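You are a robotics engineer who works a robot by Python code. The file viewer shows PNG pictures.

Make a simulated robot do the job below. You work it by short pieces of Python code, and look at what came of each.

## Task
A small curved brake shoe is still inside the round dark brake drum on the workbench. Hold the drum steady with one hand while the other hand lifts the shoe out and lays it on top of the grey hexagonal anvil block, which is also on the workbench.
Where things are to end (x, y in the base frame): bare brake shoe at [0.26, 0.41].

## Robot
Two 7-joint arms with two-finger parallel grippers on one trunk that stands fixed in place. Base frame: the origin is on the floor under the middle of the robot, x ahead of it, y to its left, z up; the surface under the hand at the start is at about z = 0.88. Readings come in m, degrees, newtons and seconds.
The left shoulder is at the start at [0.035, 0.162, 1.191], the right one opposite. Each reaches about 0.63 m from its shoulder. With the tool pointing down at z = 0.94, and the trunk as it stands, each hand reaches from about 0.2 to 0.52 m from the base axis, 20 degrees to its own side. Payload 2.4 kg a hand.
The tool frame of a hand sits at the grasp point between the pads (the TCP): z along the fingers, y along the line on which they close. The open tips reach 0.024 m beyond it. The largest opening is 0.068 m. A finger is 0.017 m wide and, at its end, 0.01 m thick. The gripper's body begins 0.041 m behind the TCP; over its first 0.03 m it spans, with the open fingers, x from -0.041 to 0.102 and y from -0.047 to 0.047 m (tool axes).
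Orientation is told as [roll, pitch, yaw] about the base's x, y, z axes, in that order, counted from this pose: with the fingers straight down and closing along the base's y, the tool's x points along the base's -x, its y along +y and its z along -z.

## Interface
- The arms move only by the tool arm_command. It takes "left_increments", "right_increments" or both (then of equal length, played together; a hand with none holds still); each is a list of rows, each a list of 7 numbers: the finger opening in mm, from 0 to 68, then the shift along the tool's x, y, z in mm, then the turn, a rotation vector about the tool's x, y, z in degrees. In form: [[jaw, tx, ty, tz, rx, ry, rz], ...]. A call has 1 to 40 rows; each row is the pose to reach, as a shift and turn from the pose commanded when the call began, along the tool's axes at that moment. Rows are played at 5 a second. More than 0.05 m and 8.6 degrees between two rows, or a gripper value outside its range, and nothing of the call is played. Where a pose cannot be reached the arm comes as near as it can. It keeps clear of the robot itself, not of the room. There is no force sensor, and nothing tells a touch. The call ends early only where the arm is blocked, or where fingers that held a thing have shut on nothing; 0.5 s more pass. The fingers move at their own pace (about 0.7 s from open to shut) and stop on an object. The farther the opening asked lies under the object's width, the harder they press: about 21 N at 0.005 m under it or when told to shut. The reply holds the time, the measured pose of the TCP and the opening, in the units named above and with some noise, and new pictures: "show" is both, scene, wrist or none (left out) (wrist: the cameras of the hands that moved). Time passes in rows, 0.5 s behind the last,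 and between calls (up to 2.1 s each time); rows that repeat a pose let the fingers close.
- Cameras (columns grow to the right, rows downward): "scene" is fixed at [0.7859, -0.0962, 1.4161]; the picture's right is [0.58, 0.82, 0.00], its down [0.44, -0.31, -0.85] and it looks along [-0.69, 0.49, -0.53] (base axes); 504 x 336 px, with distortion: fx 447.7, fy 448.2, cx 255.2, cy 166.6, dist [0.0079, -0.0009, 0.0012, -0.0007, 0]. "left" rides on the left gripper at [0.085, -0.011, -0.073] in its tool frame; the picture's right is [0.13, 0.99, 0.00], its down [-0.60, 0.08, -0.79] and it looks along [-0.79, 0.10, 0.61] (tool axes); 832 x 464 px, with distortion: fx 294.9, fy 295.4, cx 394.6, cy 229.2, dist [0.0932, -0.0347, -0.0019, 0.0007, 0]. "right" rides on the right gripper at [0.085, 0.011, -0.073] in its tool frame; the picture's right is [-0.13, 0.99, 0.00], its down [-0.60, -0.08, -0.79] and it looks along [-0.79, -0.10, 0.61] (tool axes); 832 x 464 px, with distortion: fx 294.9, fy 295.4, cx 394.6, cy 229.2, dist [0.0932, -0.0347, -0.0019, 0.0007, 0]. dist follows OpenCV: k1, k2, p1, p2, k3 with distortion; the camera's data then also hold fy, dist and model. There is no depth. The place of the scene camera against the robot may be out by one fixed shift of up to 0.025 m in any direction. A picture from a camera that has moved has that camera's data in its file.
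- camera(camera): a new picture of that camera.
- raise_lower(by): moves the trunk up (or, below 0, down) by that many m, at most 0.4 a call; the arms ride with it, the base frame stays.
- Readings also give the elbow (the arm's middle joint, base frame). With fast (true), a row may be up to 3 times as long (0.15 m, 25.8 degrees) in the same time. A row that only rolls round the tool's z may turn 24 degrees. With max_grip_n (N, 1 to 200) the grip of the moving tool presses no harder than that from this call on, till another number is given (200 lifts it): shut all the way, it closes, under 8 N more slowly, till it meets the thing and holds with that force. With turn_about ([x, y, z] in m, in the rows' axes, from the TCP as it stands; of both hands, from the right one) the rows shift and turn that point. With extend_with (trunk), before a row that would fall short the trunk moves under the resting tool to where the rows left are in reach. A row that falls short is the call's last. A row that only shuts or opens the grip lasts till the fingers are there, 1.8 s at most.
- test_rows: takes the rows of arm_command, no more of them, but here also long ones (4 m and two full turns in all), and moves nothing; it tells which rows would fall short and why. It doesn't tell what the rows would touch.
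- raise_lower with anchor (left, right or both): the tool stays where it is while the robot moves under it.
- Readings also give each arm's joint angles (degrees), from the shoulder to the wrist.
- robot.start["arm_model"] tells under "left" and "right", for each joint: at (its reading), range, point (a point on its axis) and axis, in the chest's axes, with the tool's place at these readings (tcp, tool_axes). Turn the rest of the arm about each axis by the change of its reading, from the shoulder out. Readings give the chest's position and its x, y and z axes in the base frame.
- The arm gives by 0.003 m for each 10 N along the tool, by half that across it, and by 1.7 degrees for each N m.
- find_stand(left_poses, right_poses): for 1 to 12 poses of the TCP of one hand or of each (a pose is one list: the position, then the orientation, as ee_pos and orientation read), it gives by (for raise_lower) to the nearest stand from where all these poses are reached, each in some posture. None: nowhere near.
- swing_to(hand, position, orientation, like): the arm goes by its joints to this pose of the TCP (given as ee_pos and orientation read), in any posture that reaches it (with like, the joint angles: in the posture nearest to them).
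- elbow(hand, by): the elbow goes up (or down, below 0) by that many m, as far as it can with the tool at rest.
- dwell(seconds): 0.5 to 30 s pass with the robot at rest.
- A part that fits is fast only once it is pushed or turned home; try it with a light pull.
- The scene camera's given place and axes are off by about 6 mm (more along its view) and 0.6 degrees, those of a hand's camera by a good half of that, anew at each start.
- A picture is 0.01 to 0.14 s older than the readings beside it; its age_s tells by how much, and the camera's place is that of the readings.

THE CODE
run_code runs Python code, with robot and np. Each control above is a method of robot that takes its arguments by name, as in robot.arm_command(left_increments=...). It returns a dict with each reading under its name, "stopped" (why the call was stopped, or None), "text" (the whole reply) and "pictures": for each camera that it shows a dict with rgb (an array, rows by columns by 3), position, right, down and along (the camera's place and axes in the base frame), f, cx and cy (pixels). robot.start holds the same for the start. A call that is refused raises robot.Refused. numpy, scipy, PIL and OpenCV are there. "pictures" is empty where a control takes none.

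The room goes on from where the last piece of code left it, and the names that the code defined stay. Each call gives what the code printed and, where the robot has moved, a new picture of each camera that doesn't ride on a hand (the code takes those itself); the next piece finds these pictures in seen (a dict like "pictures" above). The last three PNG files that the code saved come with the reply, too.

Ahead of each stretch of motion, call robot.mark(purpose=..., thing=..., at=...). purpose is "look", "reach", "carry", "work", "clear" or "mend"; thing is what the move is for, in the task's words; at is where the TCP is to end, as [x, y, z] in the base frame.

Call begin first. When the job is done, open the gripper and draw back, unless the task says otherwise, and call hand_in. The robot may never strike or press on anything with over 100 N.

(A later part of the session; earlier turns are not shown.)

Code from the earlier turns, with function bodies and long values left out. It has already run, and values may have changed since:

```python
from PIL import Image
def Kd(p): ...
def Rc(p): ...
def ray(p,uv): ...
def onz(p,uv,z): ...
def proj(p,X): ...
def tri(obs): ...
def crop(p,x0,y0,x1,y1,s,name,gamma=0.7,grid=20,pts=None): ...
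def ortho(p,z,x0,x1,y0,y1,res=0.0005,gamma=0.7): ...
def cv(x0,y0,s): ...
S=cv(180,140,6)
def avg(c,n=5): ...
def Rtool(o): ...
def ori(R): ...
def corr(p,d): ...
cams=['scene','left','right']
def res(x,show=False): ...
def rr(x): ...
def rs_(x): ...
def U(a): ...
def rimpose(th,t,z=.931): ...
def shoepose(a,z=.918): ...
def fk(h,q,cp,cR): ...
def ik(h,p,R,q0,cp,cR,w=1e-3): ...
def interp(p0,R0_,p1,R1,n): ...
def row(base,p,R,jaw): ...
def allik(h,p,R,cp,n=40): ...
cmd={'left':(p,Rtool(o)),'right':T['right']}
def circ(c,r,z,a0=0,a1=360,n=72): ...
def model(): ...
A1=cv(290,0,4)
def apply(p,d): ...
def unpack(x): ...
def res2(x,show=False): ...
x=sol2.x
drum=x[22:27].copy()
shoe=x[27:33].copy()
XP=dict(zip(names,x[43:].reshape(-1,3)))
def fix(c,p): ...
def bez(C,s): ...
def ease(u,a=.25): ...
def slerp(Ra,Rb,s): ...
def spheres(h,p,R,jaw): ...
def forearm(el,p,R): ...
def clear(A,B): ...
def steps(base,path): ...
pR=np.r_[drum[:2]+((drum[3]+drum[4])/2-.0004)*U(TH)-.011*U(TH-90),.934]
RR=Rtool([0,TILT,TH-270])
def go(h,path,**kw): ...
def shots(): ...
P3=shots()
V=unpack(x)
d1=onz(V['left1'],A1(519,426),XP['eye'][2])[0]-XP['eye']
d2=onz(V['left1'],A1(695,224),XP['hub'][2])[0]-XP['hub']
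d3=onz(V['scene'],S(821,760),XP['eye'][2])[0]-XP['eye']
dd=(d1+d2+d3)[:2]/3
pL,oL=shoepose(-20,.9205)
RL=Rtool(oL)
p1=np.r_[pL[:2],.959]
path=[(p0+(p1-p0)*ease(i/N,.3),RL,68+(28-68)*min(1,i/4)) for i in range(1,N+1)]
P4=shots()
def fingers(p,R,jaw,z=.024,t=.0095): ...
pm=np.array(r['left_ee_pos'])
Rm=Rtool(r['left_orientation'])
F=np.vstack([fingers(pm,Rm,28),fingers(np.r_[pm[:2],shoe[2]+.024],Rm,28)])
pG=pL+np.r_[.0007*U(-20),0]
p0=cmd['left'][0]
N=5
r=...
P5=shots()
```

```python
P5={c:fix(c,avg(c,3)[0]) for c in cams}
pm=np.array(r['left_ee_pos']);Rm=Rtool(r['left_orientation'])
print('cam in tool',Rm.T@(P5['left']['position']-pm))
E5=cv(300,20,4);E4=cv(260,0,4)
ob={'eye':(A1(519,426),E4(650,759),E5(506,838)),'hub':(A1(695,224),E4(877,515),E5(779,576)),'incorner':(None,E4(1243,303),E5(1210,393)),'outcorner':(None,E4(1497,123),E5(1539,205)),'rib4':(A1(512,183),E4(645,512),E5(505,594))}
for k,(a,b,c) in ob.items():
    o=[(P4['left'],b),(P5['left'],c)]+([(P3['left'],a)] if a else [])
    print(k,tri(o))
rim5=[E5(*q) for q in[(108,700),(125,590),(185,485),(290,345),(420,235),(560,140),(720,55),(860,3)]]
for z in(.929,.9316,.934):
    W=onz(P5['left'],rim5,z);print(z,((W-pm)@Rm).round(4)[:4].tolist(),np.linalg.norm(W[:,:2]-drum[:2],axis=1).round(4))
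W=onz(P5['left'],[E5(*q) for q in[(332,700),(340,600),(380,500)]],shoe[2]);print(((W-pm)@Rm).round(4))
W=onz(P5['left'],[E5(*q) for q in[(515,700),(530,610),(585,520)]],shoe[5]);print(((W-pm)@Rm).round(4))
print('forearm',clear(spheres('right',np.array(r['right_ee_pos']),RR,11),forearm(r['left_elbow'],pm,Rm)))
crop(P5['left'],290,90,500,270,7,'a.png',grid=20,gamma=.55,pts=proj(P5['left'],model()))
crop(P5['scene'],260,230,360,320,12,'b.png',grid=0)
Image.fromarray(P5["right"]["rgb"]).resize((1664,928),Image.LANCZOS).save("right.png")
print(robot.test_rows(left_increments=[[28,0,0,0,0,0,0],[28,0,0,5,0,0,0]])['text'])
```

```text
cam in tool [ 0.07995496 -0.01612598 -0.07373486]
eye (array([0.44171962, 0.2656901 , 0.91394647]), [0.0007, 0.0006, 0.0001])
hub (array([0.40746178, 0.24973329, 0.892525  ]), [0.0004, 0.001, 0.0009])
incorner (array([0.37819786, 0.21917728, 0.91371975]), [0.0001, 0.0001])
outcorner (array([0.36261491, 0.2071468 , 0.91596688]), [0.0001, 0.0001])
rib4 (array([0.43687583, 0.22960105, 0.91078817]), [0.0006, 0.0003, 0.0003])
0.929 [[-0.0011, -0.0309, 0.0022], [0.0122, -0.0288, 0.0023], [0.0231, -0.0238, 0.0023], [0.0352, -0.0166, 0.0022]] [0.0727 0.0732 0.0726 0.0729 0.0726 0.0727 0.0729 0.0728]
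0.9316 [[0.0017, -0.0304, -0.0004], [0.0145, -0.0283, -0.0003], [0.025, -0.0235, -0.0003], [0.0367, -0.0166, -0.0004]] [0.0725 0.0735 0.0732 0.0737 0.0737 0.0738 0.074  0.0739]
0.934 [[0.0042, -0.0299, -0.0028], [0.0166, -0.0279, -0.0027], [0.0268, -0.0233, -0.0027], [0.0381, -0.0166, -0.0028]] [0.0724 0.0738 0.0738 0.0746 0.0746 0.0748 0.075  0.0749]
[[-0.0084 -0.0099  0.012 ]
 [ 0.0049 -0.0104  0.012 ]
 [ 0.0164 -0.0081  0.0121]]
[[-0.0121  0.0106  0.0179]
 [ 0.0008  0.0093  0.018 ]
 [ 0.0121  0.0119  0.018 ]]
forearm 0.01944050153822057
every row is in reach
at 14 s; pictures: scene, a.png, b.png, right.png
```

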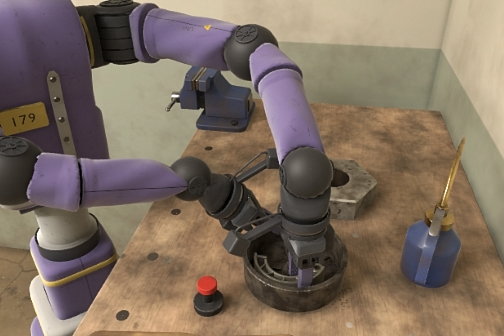

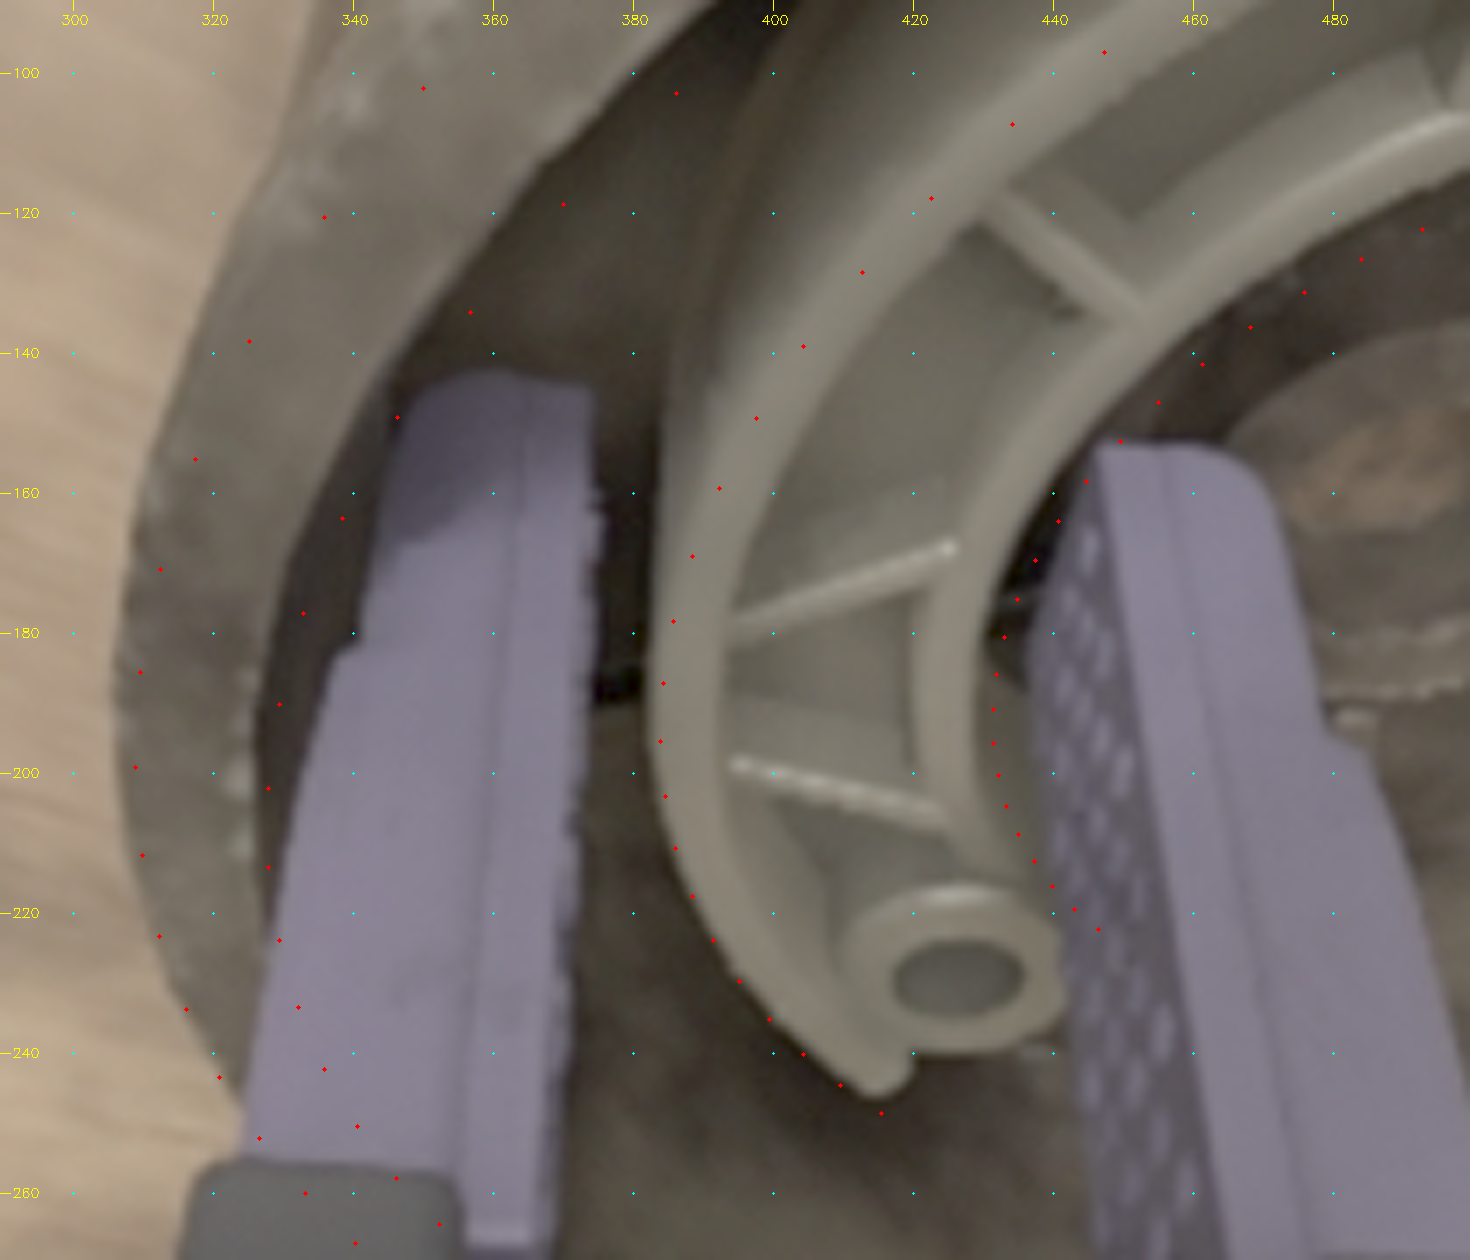

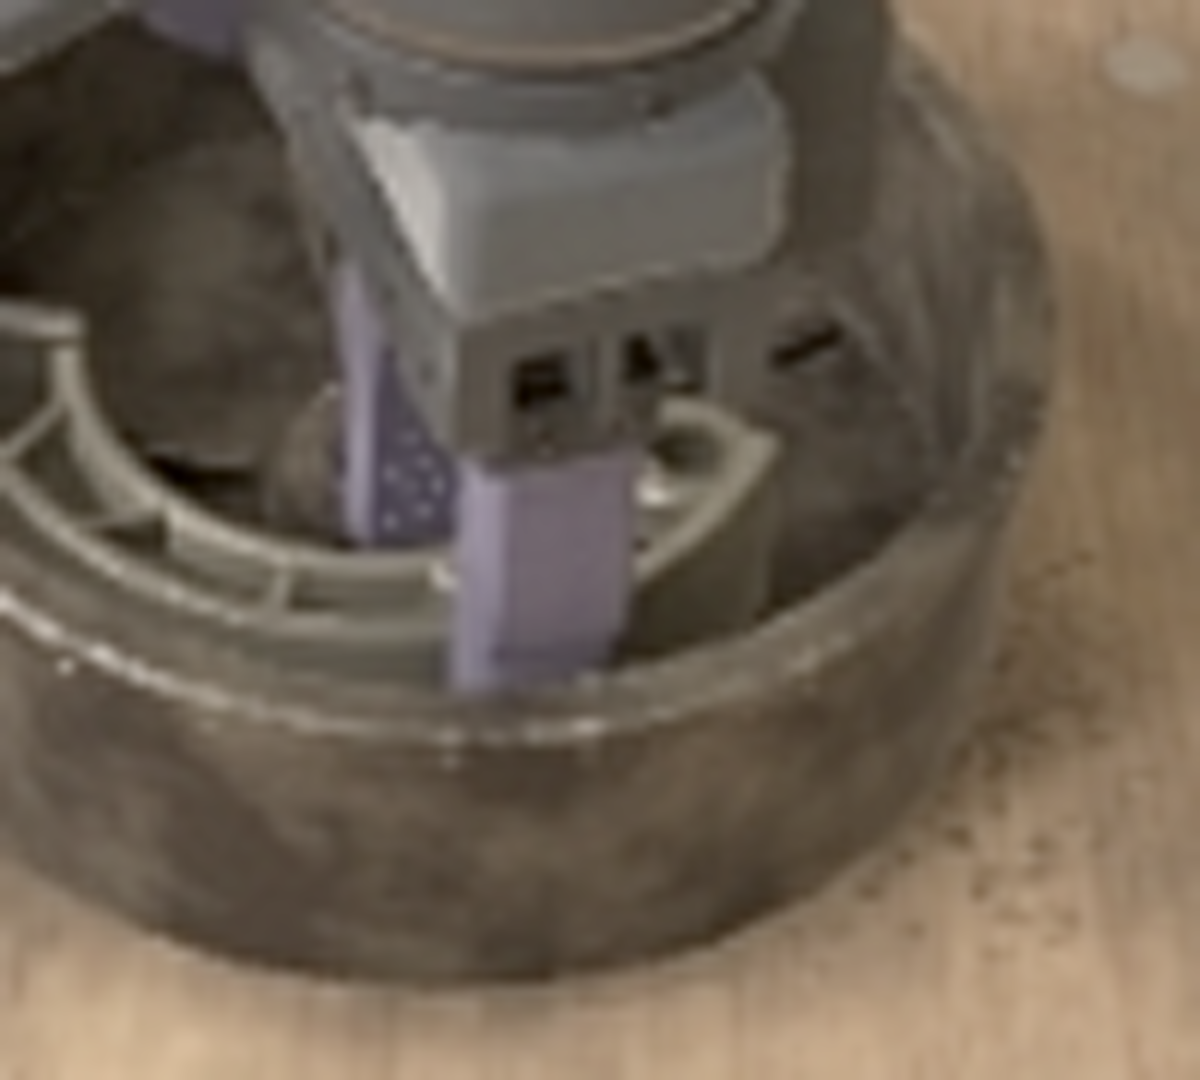

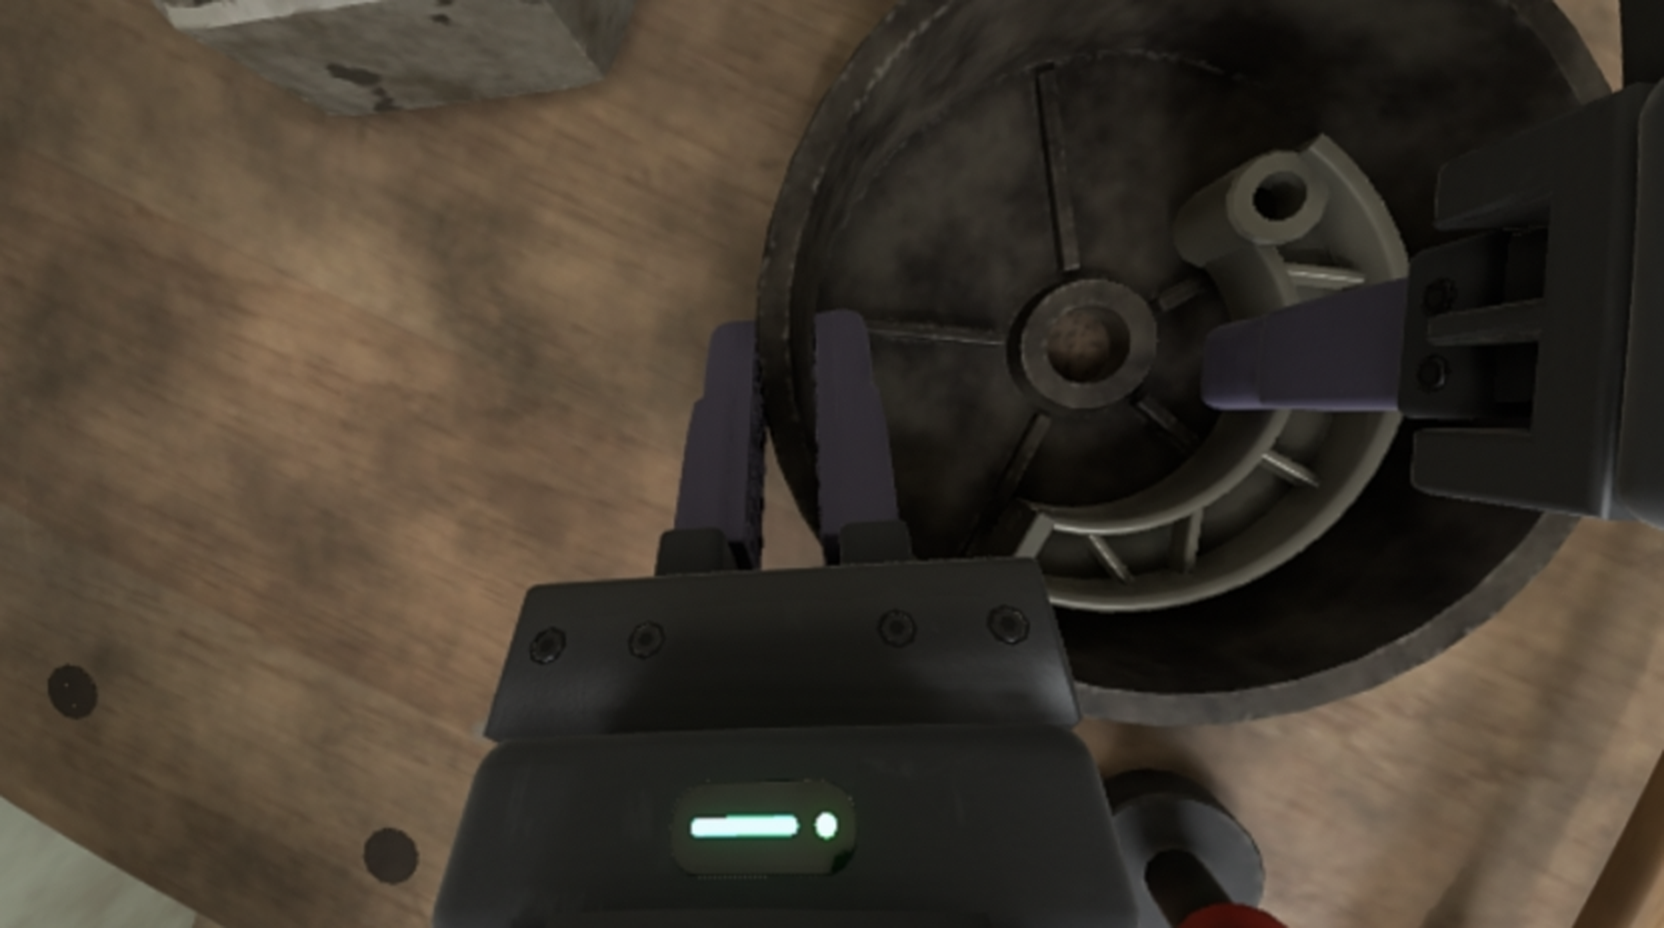

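```python
inw=np.r_[-U(-20),0]
pG2=pG+.0025*inw;pG2[2]=.922
def at(k,z): q=pG+k*inw;q[2]=z;return q
robot.mark(purpose='mend',thing='brake shoe',at=[float(v) for v in pG2])
r=go('left',[(at(.0005,.930),RL,24),(at(.002,.9335),RL,24),(at(.0025,.933),RL,24),(at(.0025,.929),RL,24),(at(.0025,.9245),RL,24),(pG2,RL,24)])
P6=shots()
crop(P6['right'],330,0,830,330,3,'b.png',grid=0)
crop(P6['left'],300,20,720,290,4,'c.png',grid=20)
```

```text
None
clock: 15.7
left_ee_pos: [0.4423, 0.2312, 0.9211]
left_orientation: [0.1, 0.2, 69.9]
left_gripper_width: 0.0242
left_joint angles: [95.3, 35.8, -121.9, 63.2, 106.4, -63.5, 93.0]
left_elbow: [0.2447, 0.282, 1.1806]
right_ee_pos: [0.3337, 0.2586, 0.9361]
right_orientation: [-0.2, 48.0, -105.9]
right_gripper_width: 0.0112
right_joint angles: [73.6, -16.4, -102.2, 62.2, -117.4, 28.6, 16.8]
right_elbow: [0.2417, -0.0701, 1.1099]
left joints allow a turn about the tool's z of: [260.0, -80.0]
trunk travel left (down, up): [-0.404, 0.445]
chest position: [0.0218, 0.0041, 1.1904]
chest axes: [[0.9977, -0.0001, -0.0672], [-0.0001, 1.0, -0.003], [0.0672, 0.003, 0.9977]]
at 16 s; pictures: scene, b.png, c.png
```

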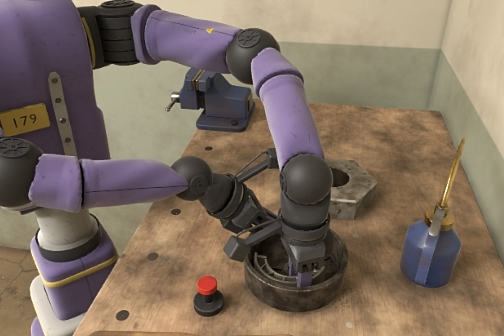

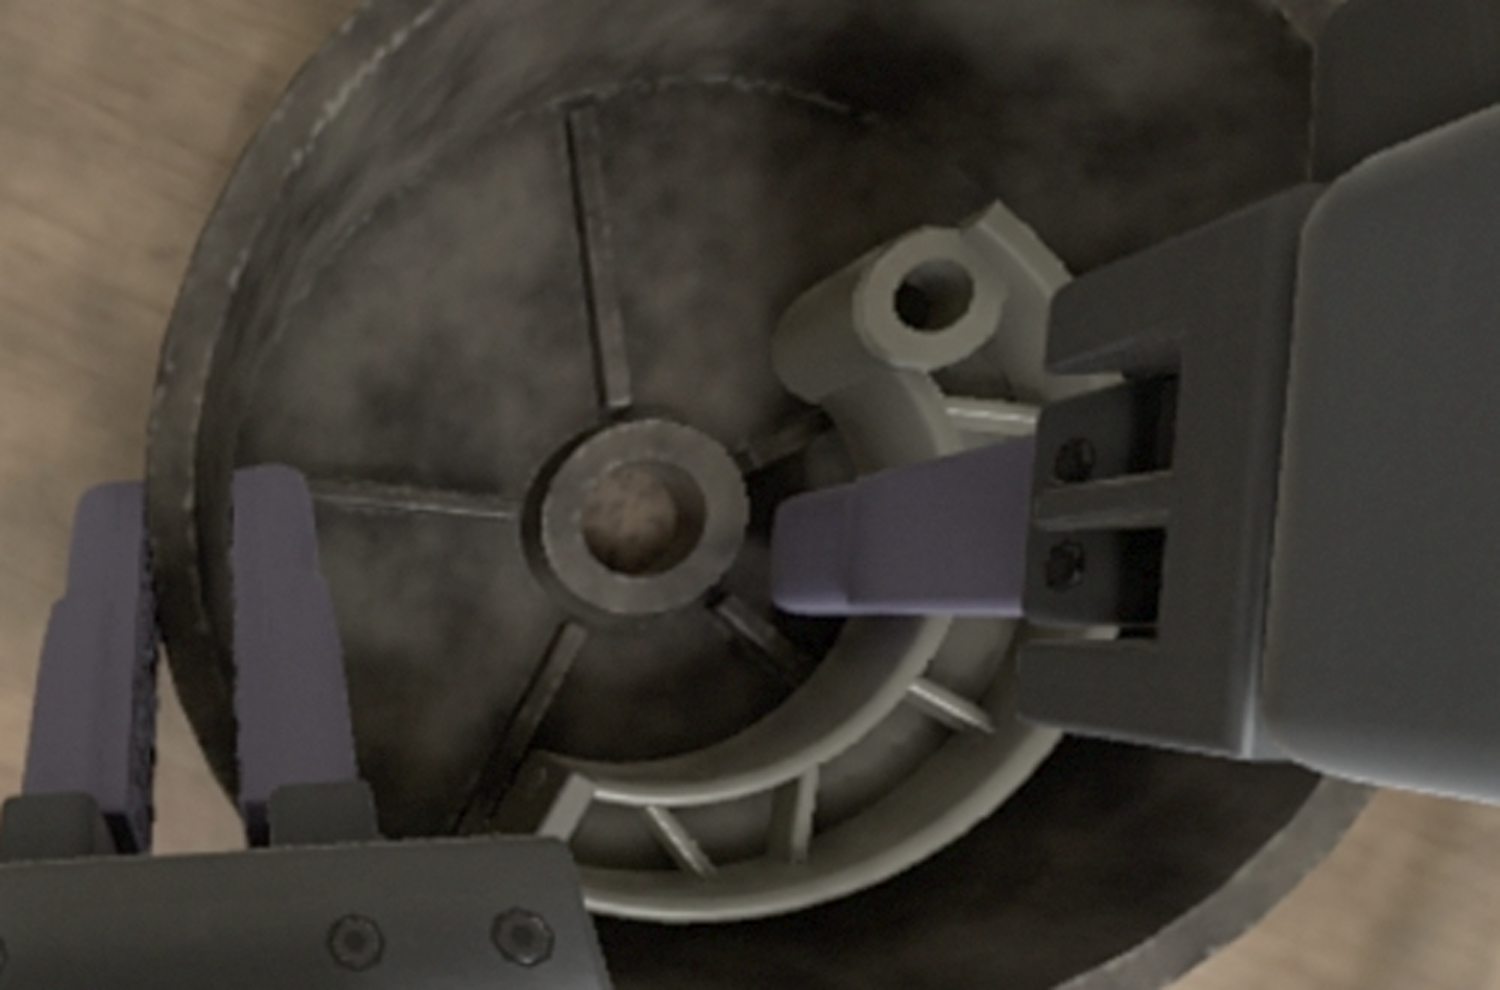

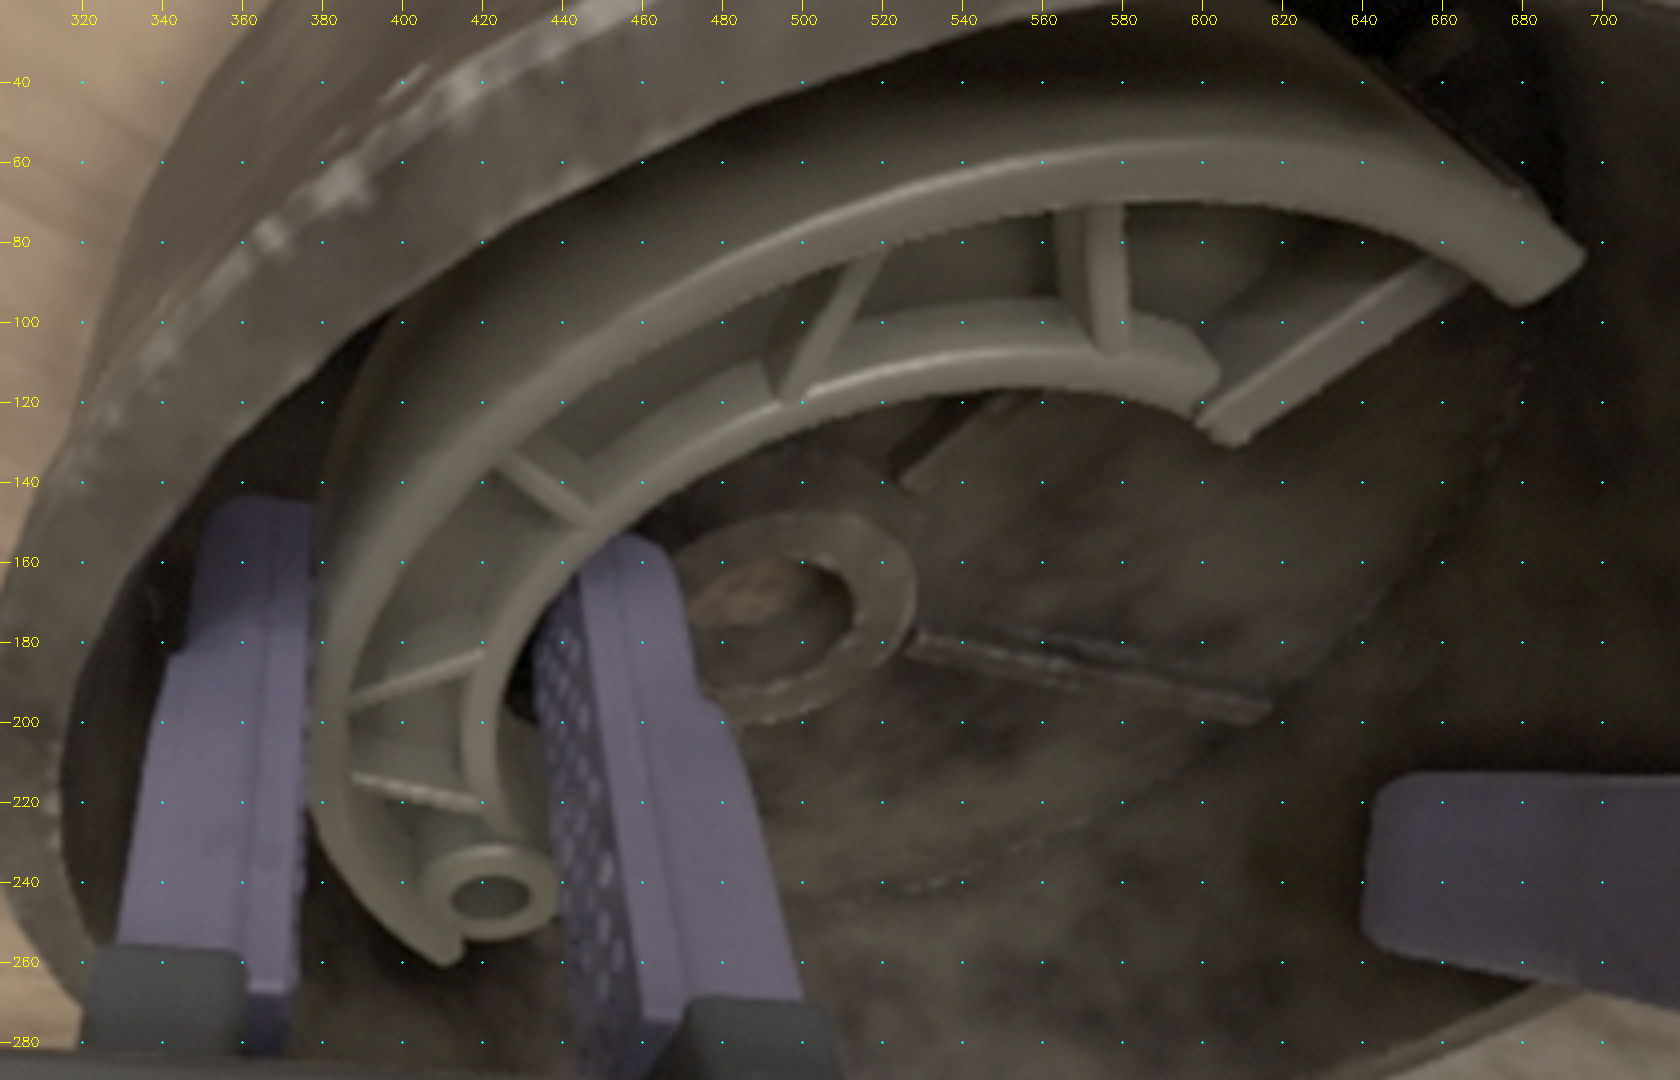

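```python
robot.mark(purpose='reach',thing='brake shoe',at=[float(v) for v in pG2])
rG=go('left',[(pG2,RL,0)])
P7=shots()
crop(P7['right'],330,0,830,330,3,'b.png',grid=0)
crop(P7['left'],300,0,720,290,4,'c.png',grid=20,gamma=.5)
crop(P7['scene'],230,210,360,320,10,'a.png',grid=0,gamma=.5)
```

```text
None
clock: 16.5
left_ee_pos: [0.4427, 0.2312, 0.9208]
left_orientation: [0.3, 0.3, 69.9]
left_gripper_width: 0.0214
left_joint angles: [95.2, 35.7, -121.8, 62.7, 106.7, -63.6, 92.6]
left_elbow: [0.2413, 0.2845, 1.1817]
right_ee_pos: [0.3337, 0.2585, 0.9361]
right_orientation: [-0.2, 48.0, -105.9]
right_gripper_width: 0.0112
right_joint angles: [73.6, -16.4, -102.2, 62.2, -117.3, 28.6, 16.8]
right_elbow: [0.2417, -0.0701, 1.1099]
left joints allow a turn about the tool's z of: [260.0, -80.0]
trunk travel left (down, up): [-0.404, 0.445]
chest position: [0.0218, 0.0041, 1.1904]
chest axes: [[0.9977, -0.0002, -0.0672], [0.0, 1.0, -0.003], [0.0672, 0.003, 0.9977]]
at 17 s; pictures: scene, b.png, c.png, a.png
```

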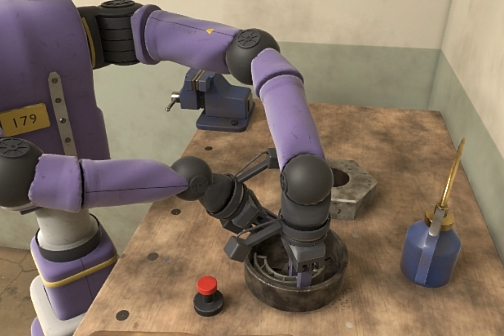

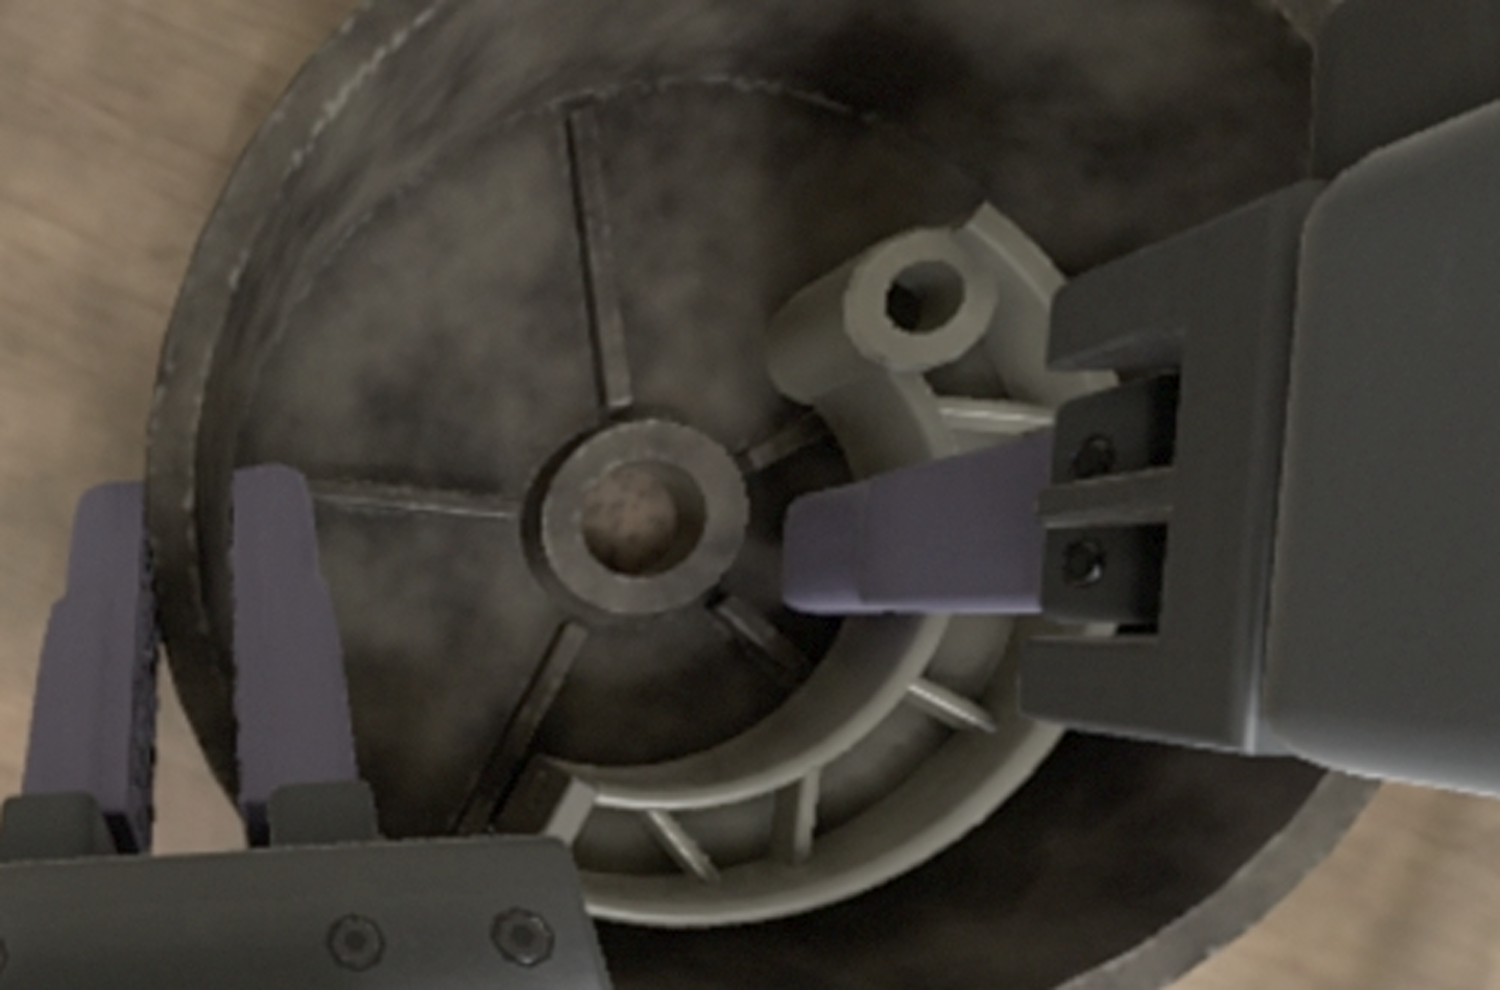

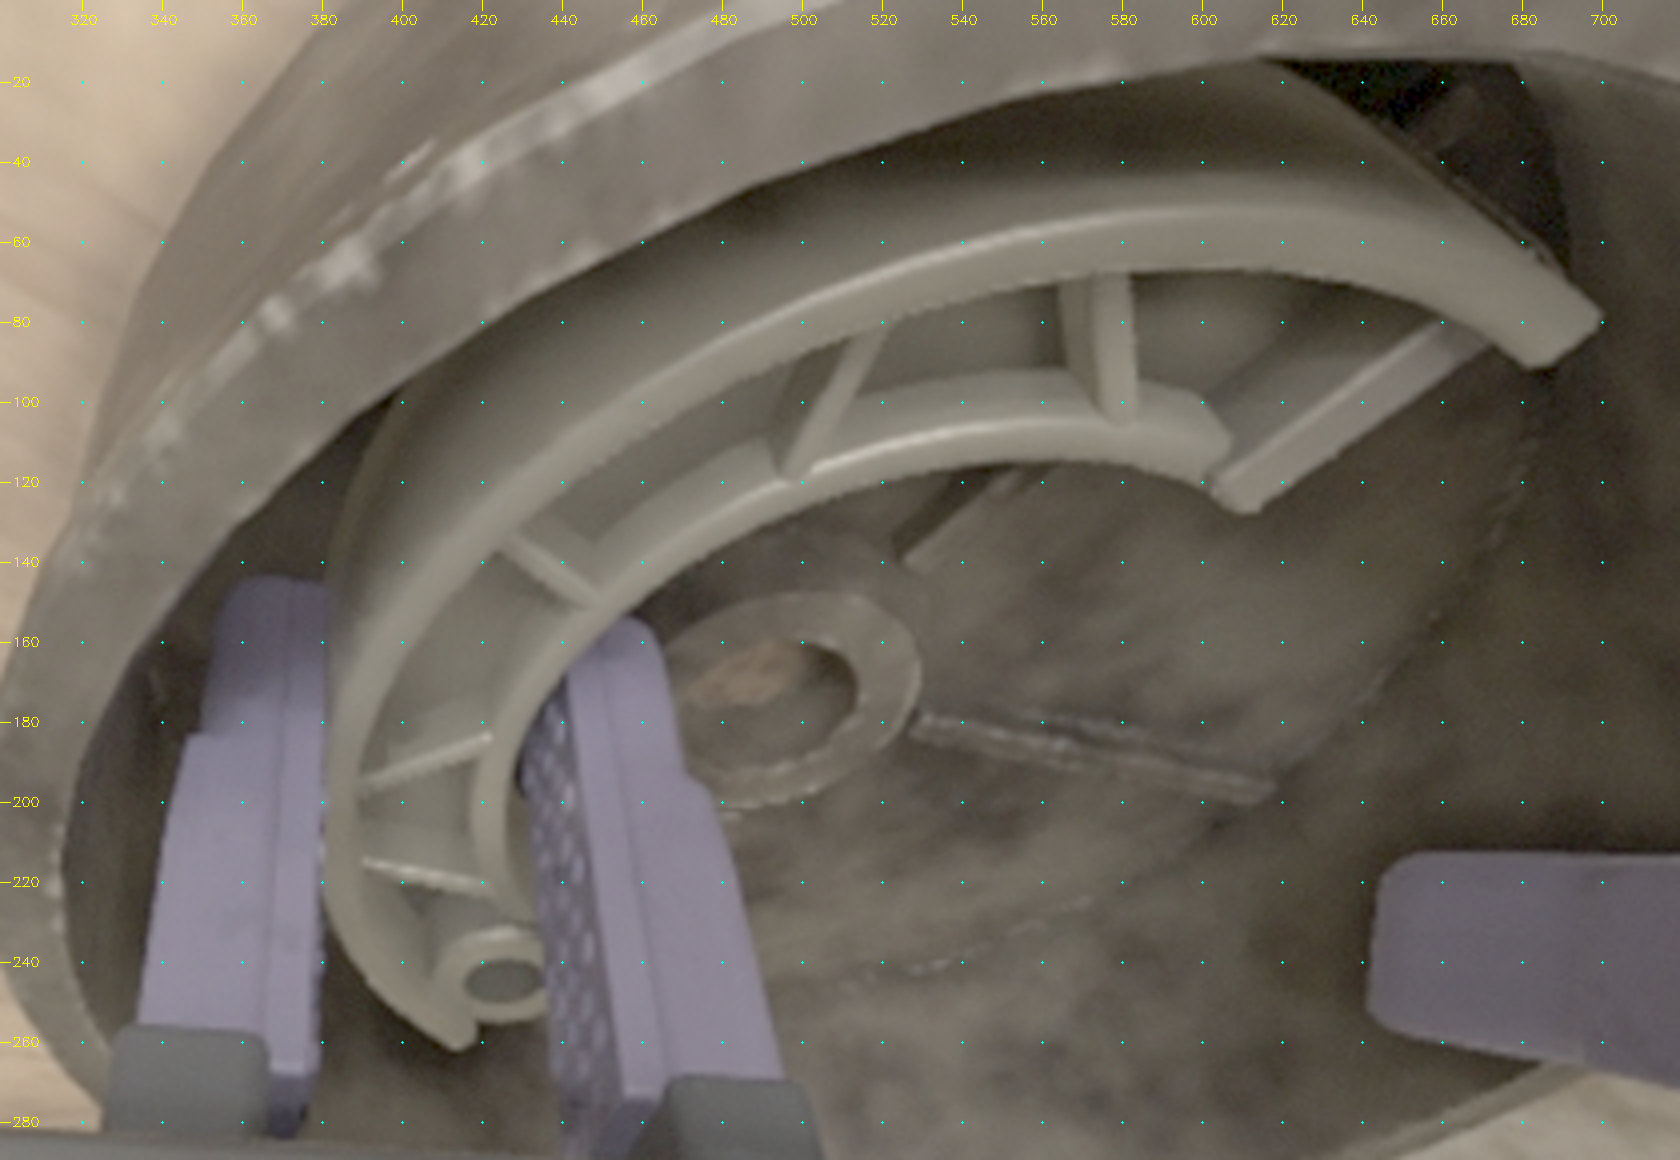

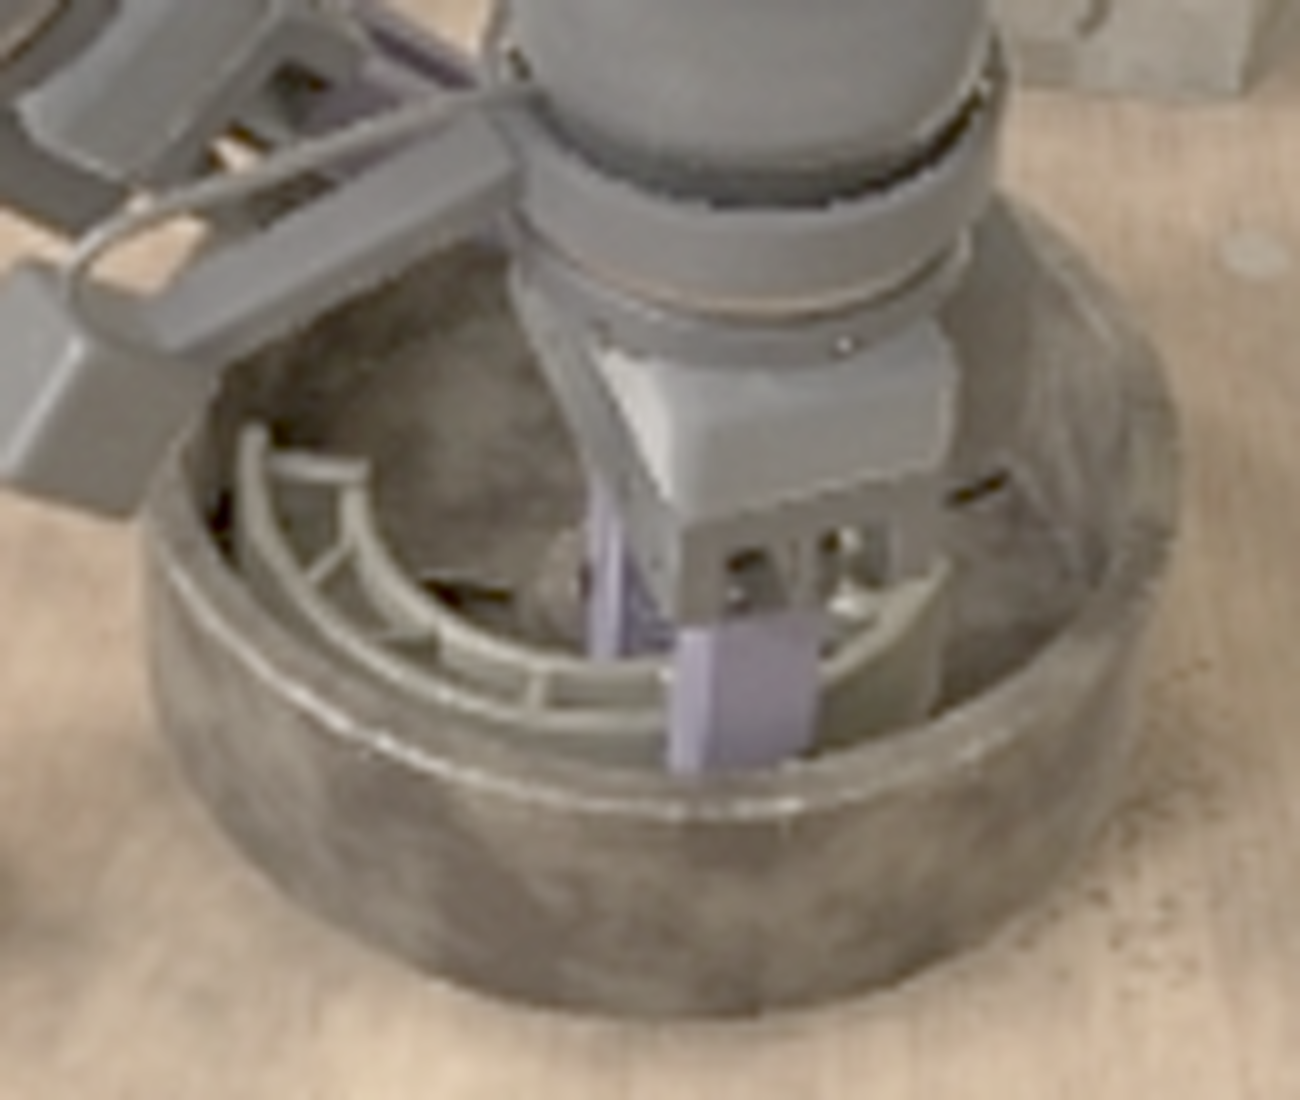

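```python
from scipy.interpolate import BSpline
from scipy.optimize import minimize
pm=np.array(rG['left_ee_pos'])
C0=pm[:2]+.0449*U(160)
sw=np.vstack([circ(C0,rad,z,-132,32,18) for rad in(.036,.054) for z in(.890,.917)])
shoeT=(sw-pm)@RL
def shoeS(p,R): return np.c_[p+shoeT@R.T,np.full(len(shoeT),.001)]
pRm=np.array(rG['right_ee_pos']);RS=spheres('right',pRm,RR,11)
can=np.array([[.521,.428,z,.042] for z in(.9,.92,.94,.955)]+[[.521,.426,.99,.022],[.54,.385,.96,.02],[.54,.385,1.0,.02]]+[[.521-.05*s,.43+.103*s,1.01+.055*s**.5,.012] for s in np.linspace(0,1,8)])
ring=np.c_[circ(drum,.075,.928,n=120),np.full(120,.0036)]
hexc=np.array([.2915,.4445]);Cf=hexc+.008*U(-134);yawF=-13.5
pF=np.r_[Cf+.0449*U(yawF-90),.9265+.031];RF=Rtool([0,0,yawF]);print(pF)
def spline(C):
    C=np.array(C);n=len(C);k=3
    return BSpline(np.r_[[0]*k,np.linspace(0,1,n-k+1),[1]*k],C,k)
Cp=[np.r_[pG2,70],np.r_[pG2+[0,.001,.02],70],[.447,.236,.965,70],[.462,.255,1.02,70],[.455,.325,1.06,62],[.40,.385,1.06,32],[.325,.403,1.035,-3],np.r_[pF+[.003,.001,.045],yawF],np.r_[pF+[0,0,.016],yawF]]
sp=spline(Cp);ss=np.linspace(0,1,600);W=sp(ss)
ds=np.linalg.norm(np.diff(W*[1,1,1,.002],axis=0),axis=1);Ls=np.r_[0,np.cumsum(ds)]
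N=27;pathC=[]
for i in range(1,N+1):
    w=sp(np.interp(ease(i/N,.3)*Ls[-1],Ls,ss));pathC.append((w[:3],Rtool([0,0,w[3]]),0))
print(steps(cmd['left'],pathC))
for a,B,j in pathC:
    H=spheres('left',a,B,21);Sh=shoeS(a,B)
    print(a.round(3),round(ori(B)[2]),'hand-R %.3f shoe-R %.3f can %.3f rim %.3f %.3f'%(clear(H,RS),clear(Sh,RS),clear(np.vstack([H,Sh]),can),clear(Sh,ring),clear(H,ring)))
print(robot.test_rows(left_increments=[row(cmd['left'],*q) for q in pathC+[(pF,RF,0),(pF+[0,0,.1],RF,0)]])['text'])
```

```text
[0.27546104 0.39508587 0.9575    ]
(np.float64(0.023984097162882606), np.float64(7.8687740345602295))
[0.443 0.232 0.923] 70 hand-R 0.043 shoe-R 0.035 can 0.117 rim 0.011 0.005
[0.443 0.232 0.928] 70 hand-R 0.044 shoe-R 0.031 can 0.117 rim 0.009 0.004
[0.443 0.233 0.935] 70 hand-R 0.045 shoe-R 0.025 can 0.117 rim 0.010 0.005
[0.444 0.234 0.946] 70 hand-R 0.044 shoe-R 0.017 can 0.115 rim 0.016 0.004
[0.446 0.236 0.959] 70 hand-R 0.046 shoe-R 0.012 can 0.112 rim 0.014 0.008
[0.45  0.24  0.975] 70 hand-R 0.047 shoe-R 0.011 can 0.109 rim 0.020 0.020
[0.454 0.247 0.992] 70 hand-R 0.050 shoe-R 0.015 can 0.104 rim 0.031 0.036
[0.458 0.258 1.011] 69 hand-R 0.053 shoe-R 0.021 can 0.093 rim 0.048 0.054
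[0.459 0.275 1.028] 67 hand-R 0.059 shoe-R 0.025 can 0.080 rim 0.065 0.070
[0.456 0.295 1.041] 65 hand-R 0.067 shoe-R 0.019 can 0.069 rim 0.078 0.083
[0.451 0.315 1.05 ] 61 hand-R 0.064 shoe-R 0.028 can 0.065 rim 0.087 0.092
[0.441 0.334 1.056] 55 hand-R 0.054 shoe-R 0.042 can 0.066 rim 0.093 0.099
[0.43  0.35  1.058] 48 hand-R 0.047 shoe-R 0.056 can 0.066 rim 0.095 0.102
[0.416 0.364 1.058] 41 hand-R 0.048 shoe-R 0.070 can 0.069 rim 0.097 0.103
[0.401 0.375 1.057] 33 hand-R 0.057 shoe-R 0.082 can 0.074 rim 0.100 0.104
[0.385 0.384 1.053] 26 hand-R 0.073 shoe-R 0.092 can 0.081 rim 0.102 0.104
[0.369 0.391 1.049] 18 hand-R 0.084 shoe-R 0.101 can 0.089 rim 0.104 0.103
[0.351 0.395 1.042] 10 hand-R 0.085 shoe-R 0.107 can 0.099 rim 0.105 0.103
[0.333 0.398 1.035] 3 hand-R 0.086 shoe-R 0.112 can 0.112 rim 0.104 0.103
[0.316 0.399 1.026] -3 hand-R 0.086 shoe-R 0.116 can 0.125 rim 0.102 0.104
[0.302 0.398 1.016] -7 hand-R 0.088 shoe-R 0.119 can 0.137 rim 0.100 0.105
[0.291 0.397 1.006] -10 hand-R 0.091 shoe-R 0.115 can 0.147 rim 0.098 0.105
[0.283 0.396 0.996] -12 hand-R 0.094 shoe-R 0.111 can 0.154 rim 0.095 0.105
[0.278 0.396 0.987] -13 hand-R 0.095 shoe-R 0.109 can 0.158 rim 0.094 0.104
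[0.276 0.395 0.979] -13 hand-R 0.096 shoe-R 0.107 can 0.160 rim 0.092 0.102
[0.276 0.395 0.975] -13 hand-R 0.096 shoe-R 0.106 can 0.161 rim 0.092 0.102
[0.275 0.395 0.974] -14 hand-R 0.096 shoe-R 0.106 can 0.161 rim 0.092 0.101
every row is in reach
at 17 s; pictures: scene
```

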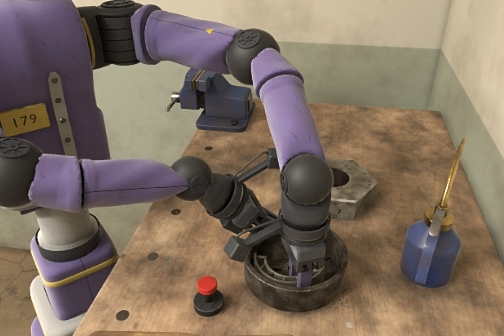

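```python
Cp[3]=[.468,.253,1.018,70];Cp[4]=[.462,.325,1.06,63]
sp=spline(Cp);W=sp(ss);Ls=np.r_[0,np.cumsum(np.linalg.norm(np.diff(W*[1,1,1,.002],axis=0),axis=1))]
N=28;pathC=[]
for i in range(1,N+1):
    w=sp(np.interp(ease(i/N,.3)*Ls[-1],Ls,ss));pathC.append((w[:3],Rtool([0,0,w[3]]),0))
cl=np.array([[clear(spheres('left',a,B,21),RS),clear(shoeS(a,B),RS),clear(np.vstack([spheres('left',a,B,21),shoeS(a,B)]),can),clear(spheres('left',a,B,21),ring)] for a,B,j in pathC]).min(0)
t=robot.test_rows(left_increments=[row(cmd['left'],*q) for q in pathC])['text'];print(cl,t,steps(cmd['left'],pathC))
if t=='every row is in reach' and cl[3]>.003 and cl[1]>.01:
    robot.mark(purpose='carry',thing='brake shoe',at=[float(v) for v in pF])
    r=go('left',pathC)
    P8={c:fix(c,avg(c,3)[0]) for c in cams}
    crop(P8['scene'],270,120,390,230,10,'a.png',grid=10)
    crop(P8['left'],300,0,720,290,4,'c.png',grid=20)
    Image.fromarray(P8["right"]["rgb"]).resize((1664,928),Image.LANCZOS).save("right.png")
```

```text
[0.04340415 0.01247416 0.06020144 0.00350413] every row is in reach (np.float64(0.02325355721185304), np.float64(7.615280005095014))
None
clock: 23.0
left_ee_pos: [0.2759, 0.395, 0.9744]
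left_orientation: [-0.3, 0.0, -13.5]
left_gripper_width: 0.0213
left_joint angles: [113.9, 92.3, -120.9, 101.3, 87.1, -79.6, -4.0]
left_elbow: [0.0505, 0.4005, 1.1836]
right_ee_pos: [0.3337, 0.2584, 0.9361]
right_orientation: [-0.1, 48.0, -105.9]
right_gripper_width: 0.0112
right_joint angles: [73.4, -16.2, -102.2, 62.0, -117.0, 28.3, 16.3]
right_elbow: [0.2427, -0.0732, 1.1112]
left joints allow a turn about the tool's z of: [160.0, -170.0]
trunk travel left (down, up): [-0.404, 0.445]
chest position: [0.0208, 0.0045, 1.1921]
chest axes: [[0.9978, -0.0003, -0.0657], [0.0, 1.0, -0.0039], [0.0657, 0.0039, 0.9978]]
at 23 s; pictures: scene, a.png, c.png, right.png
```

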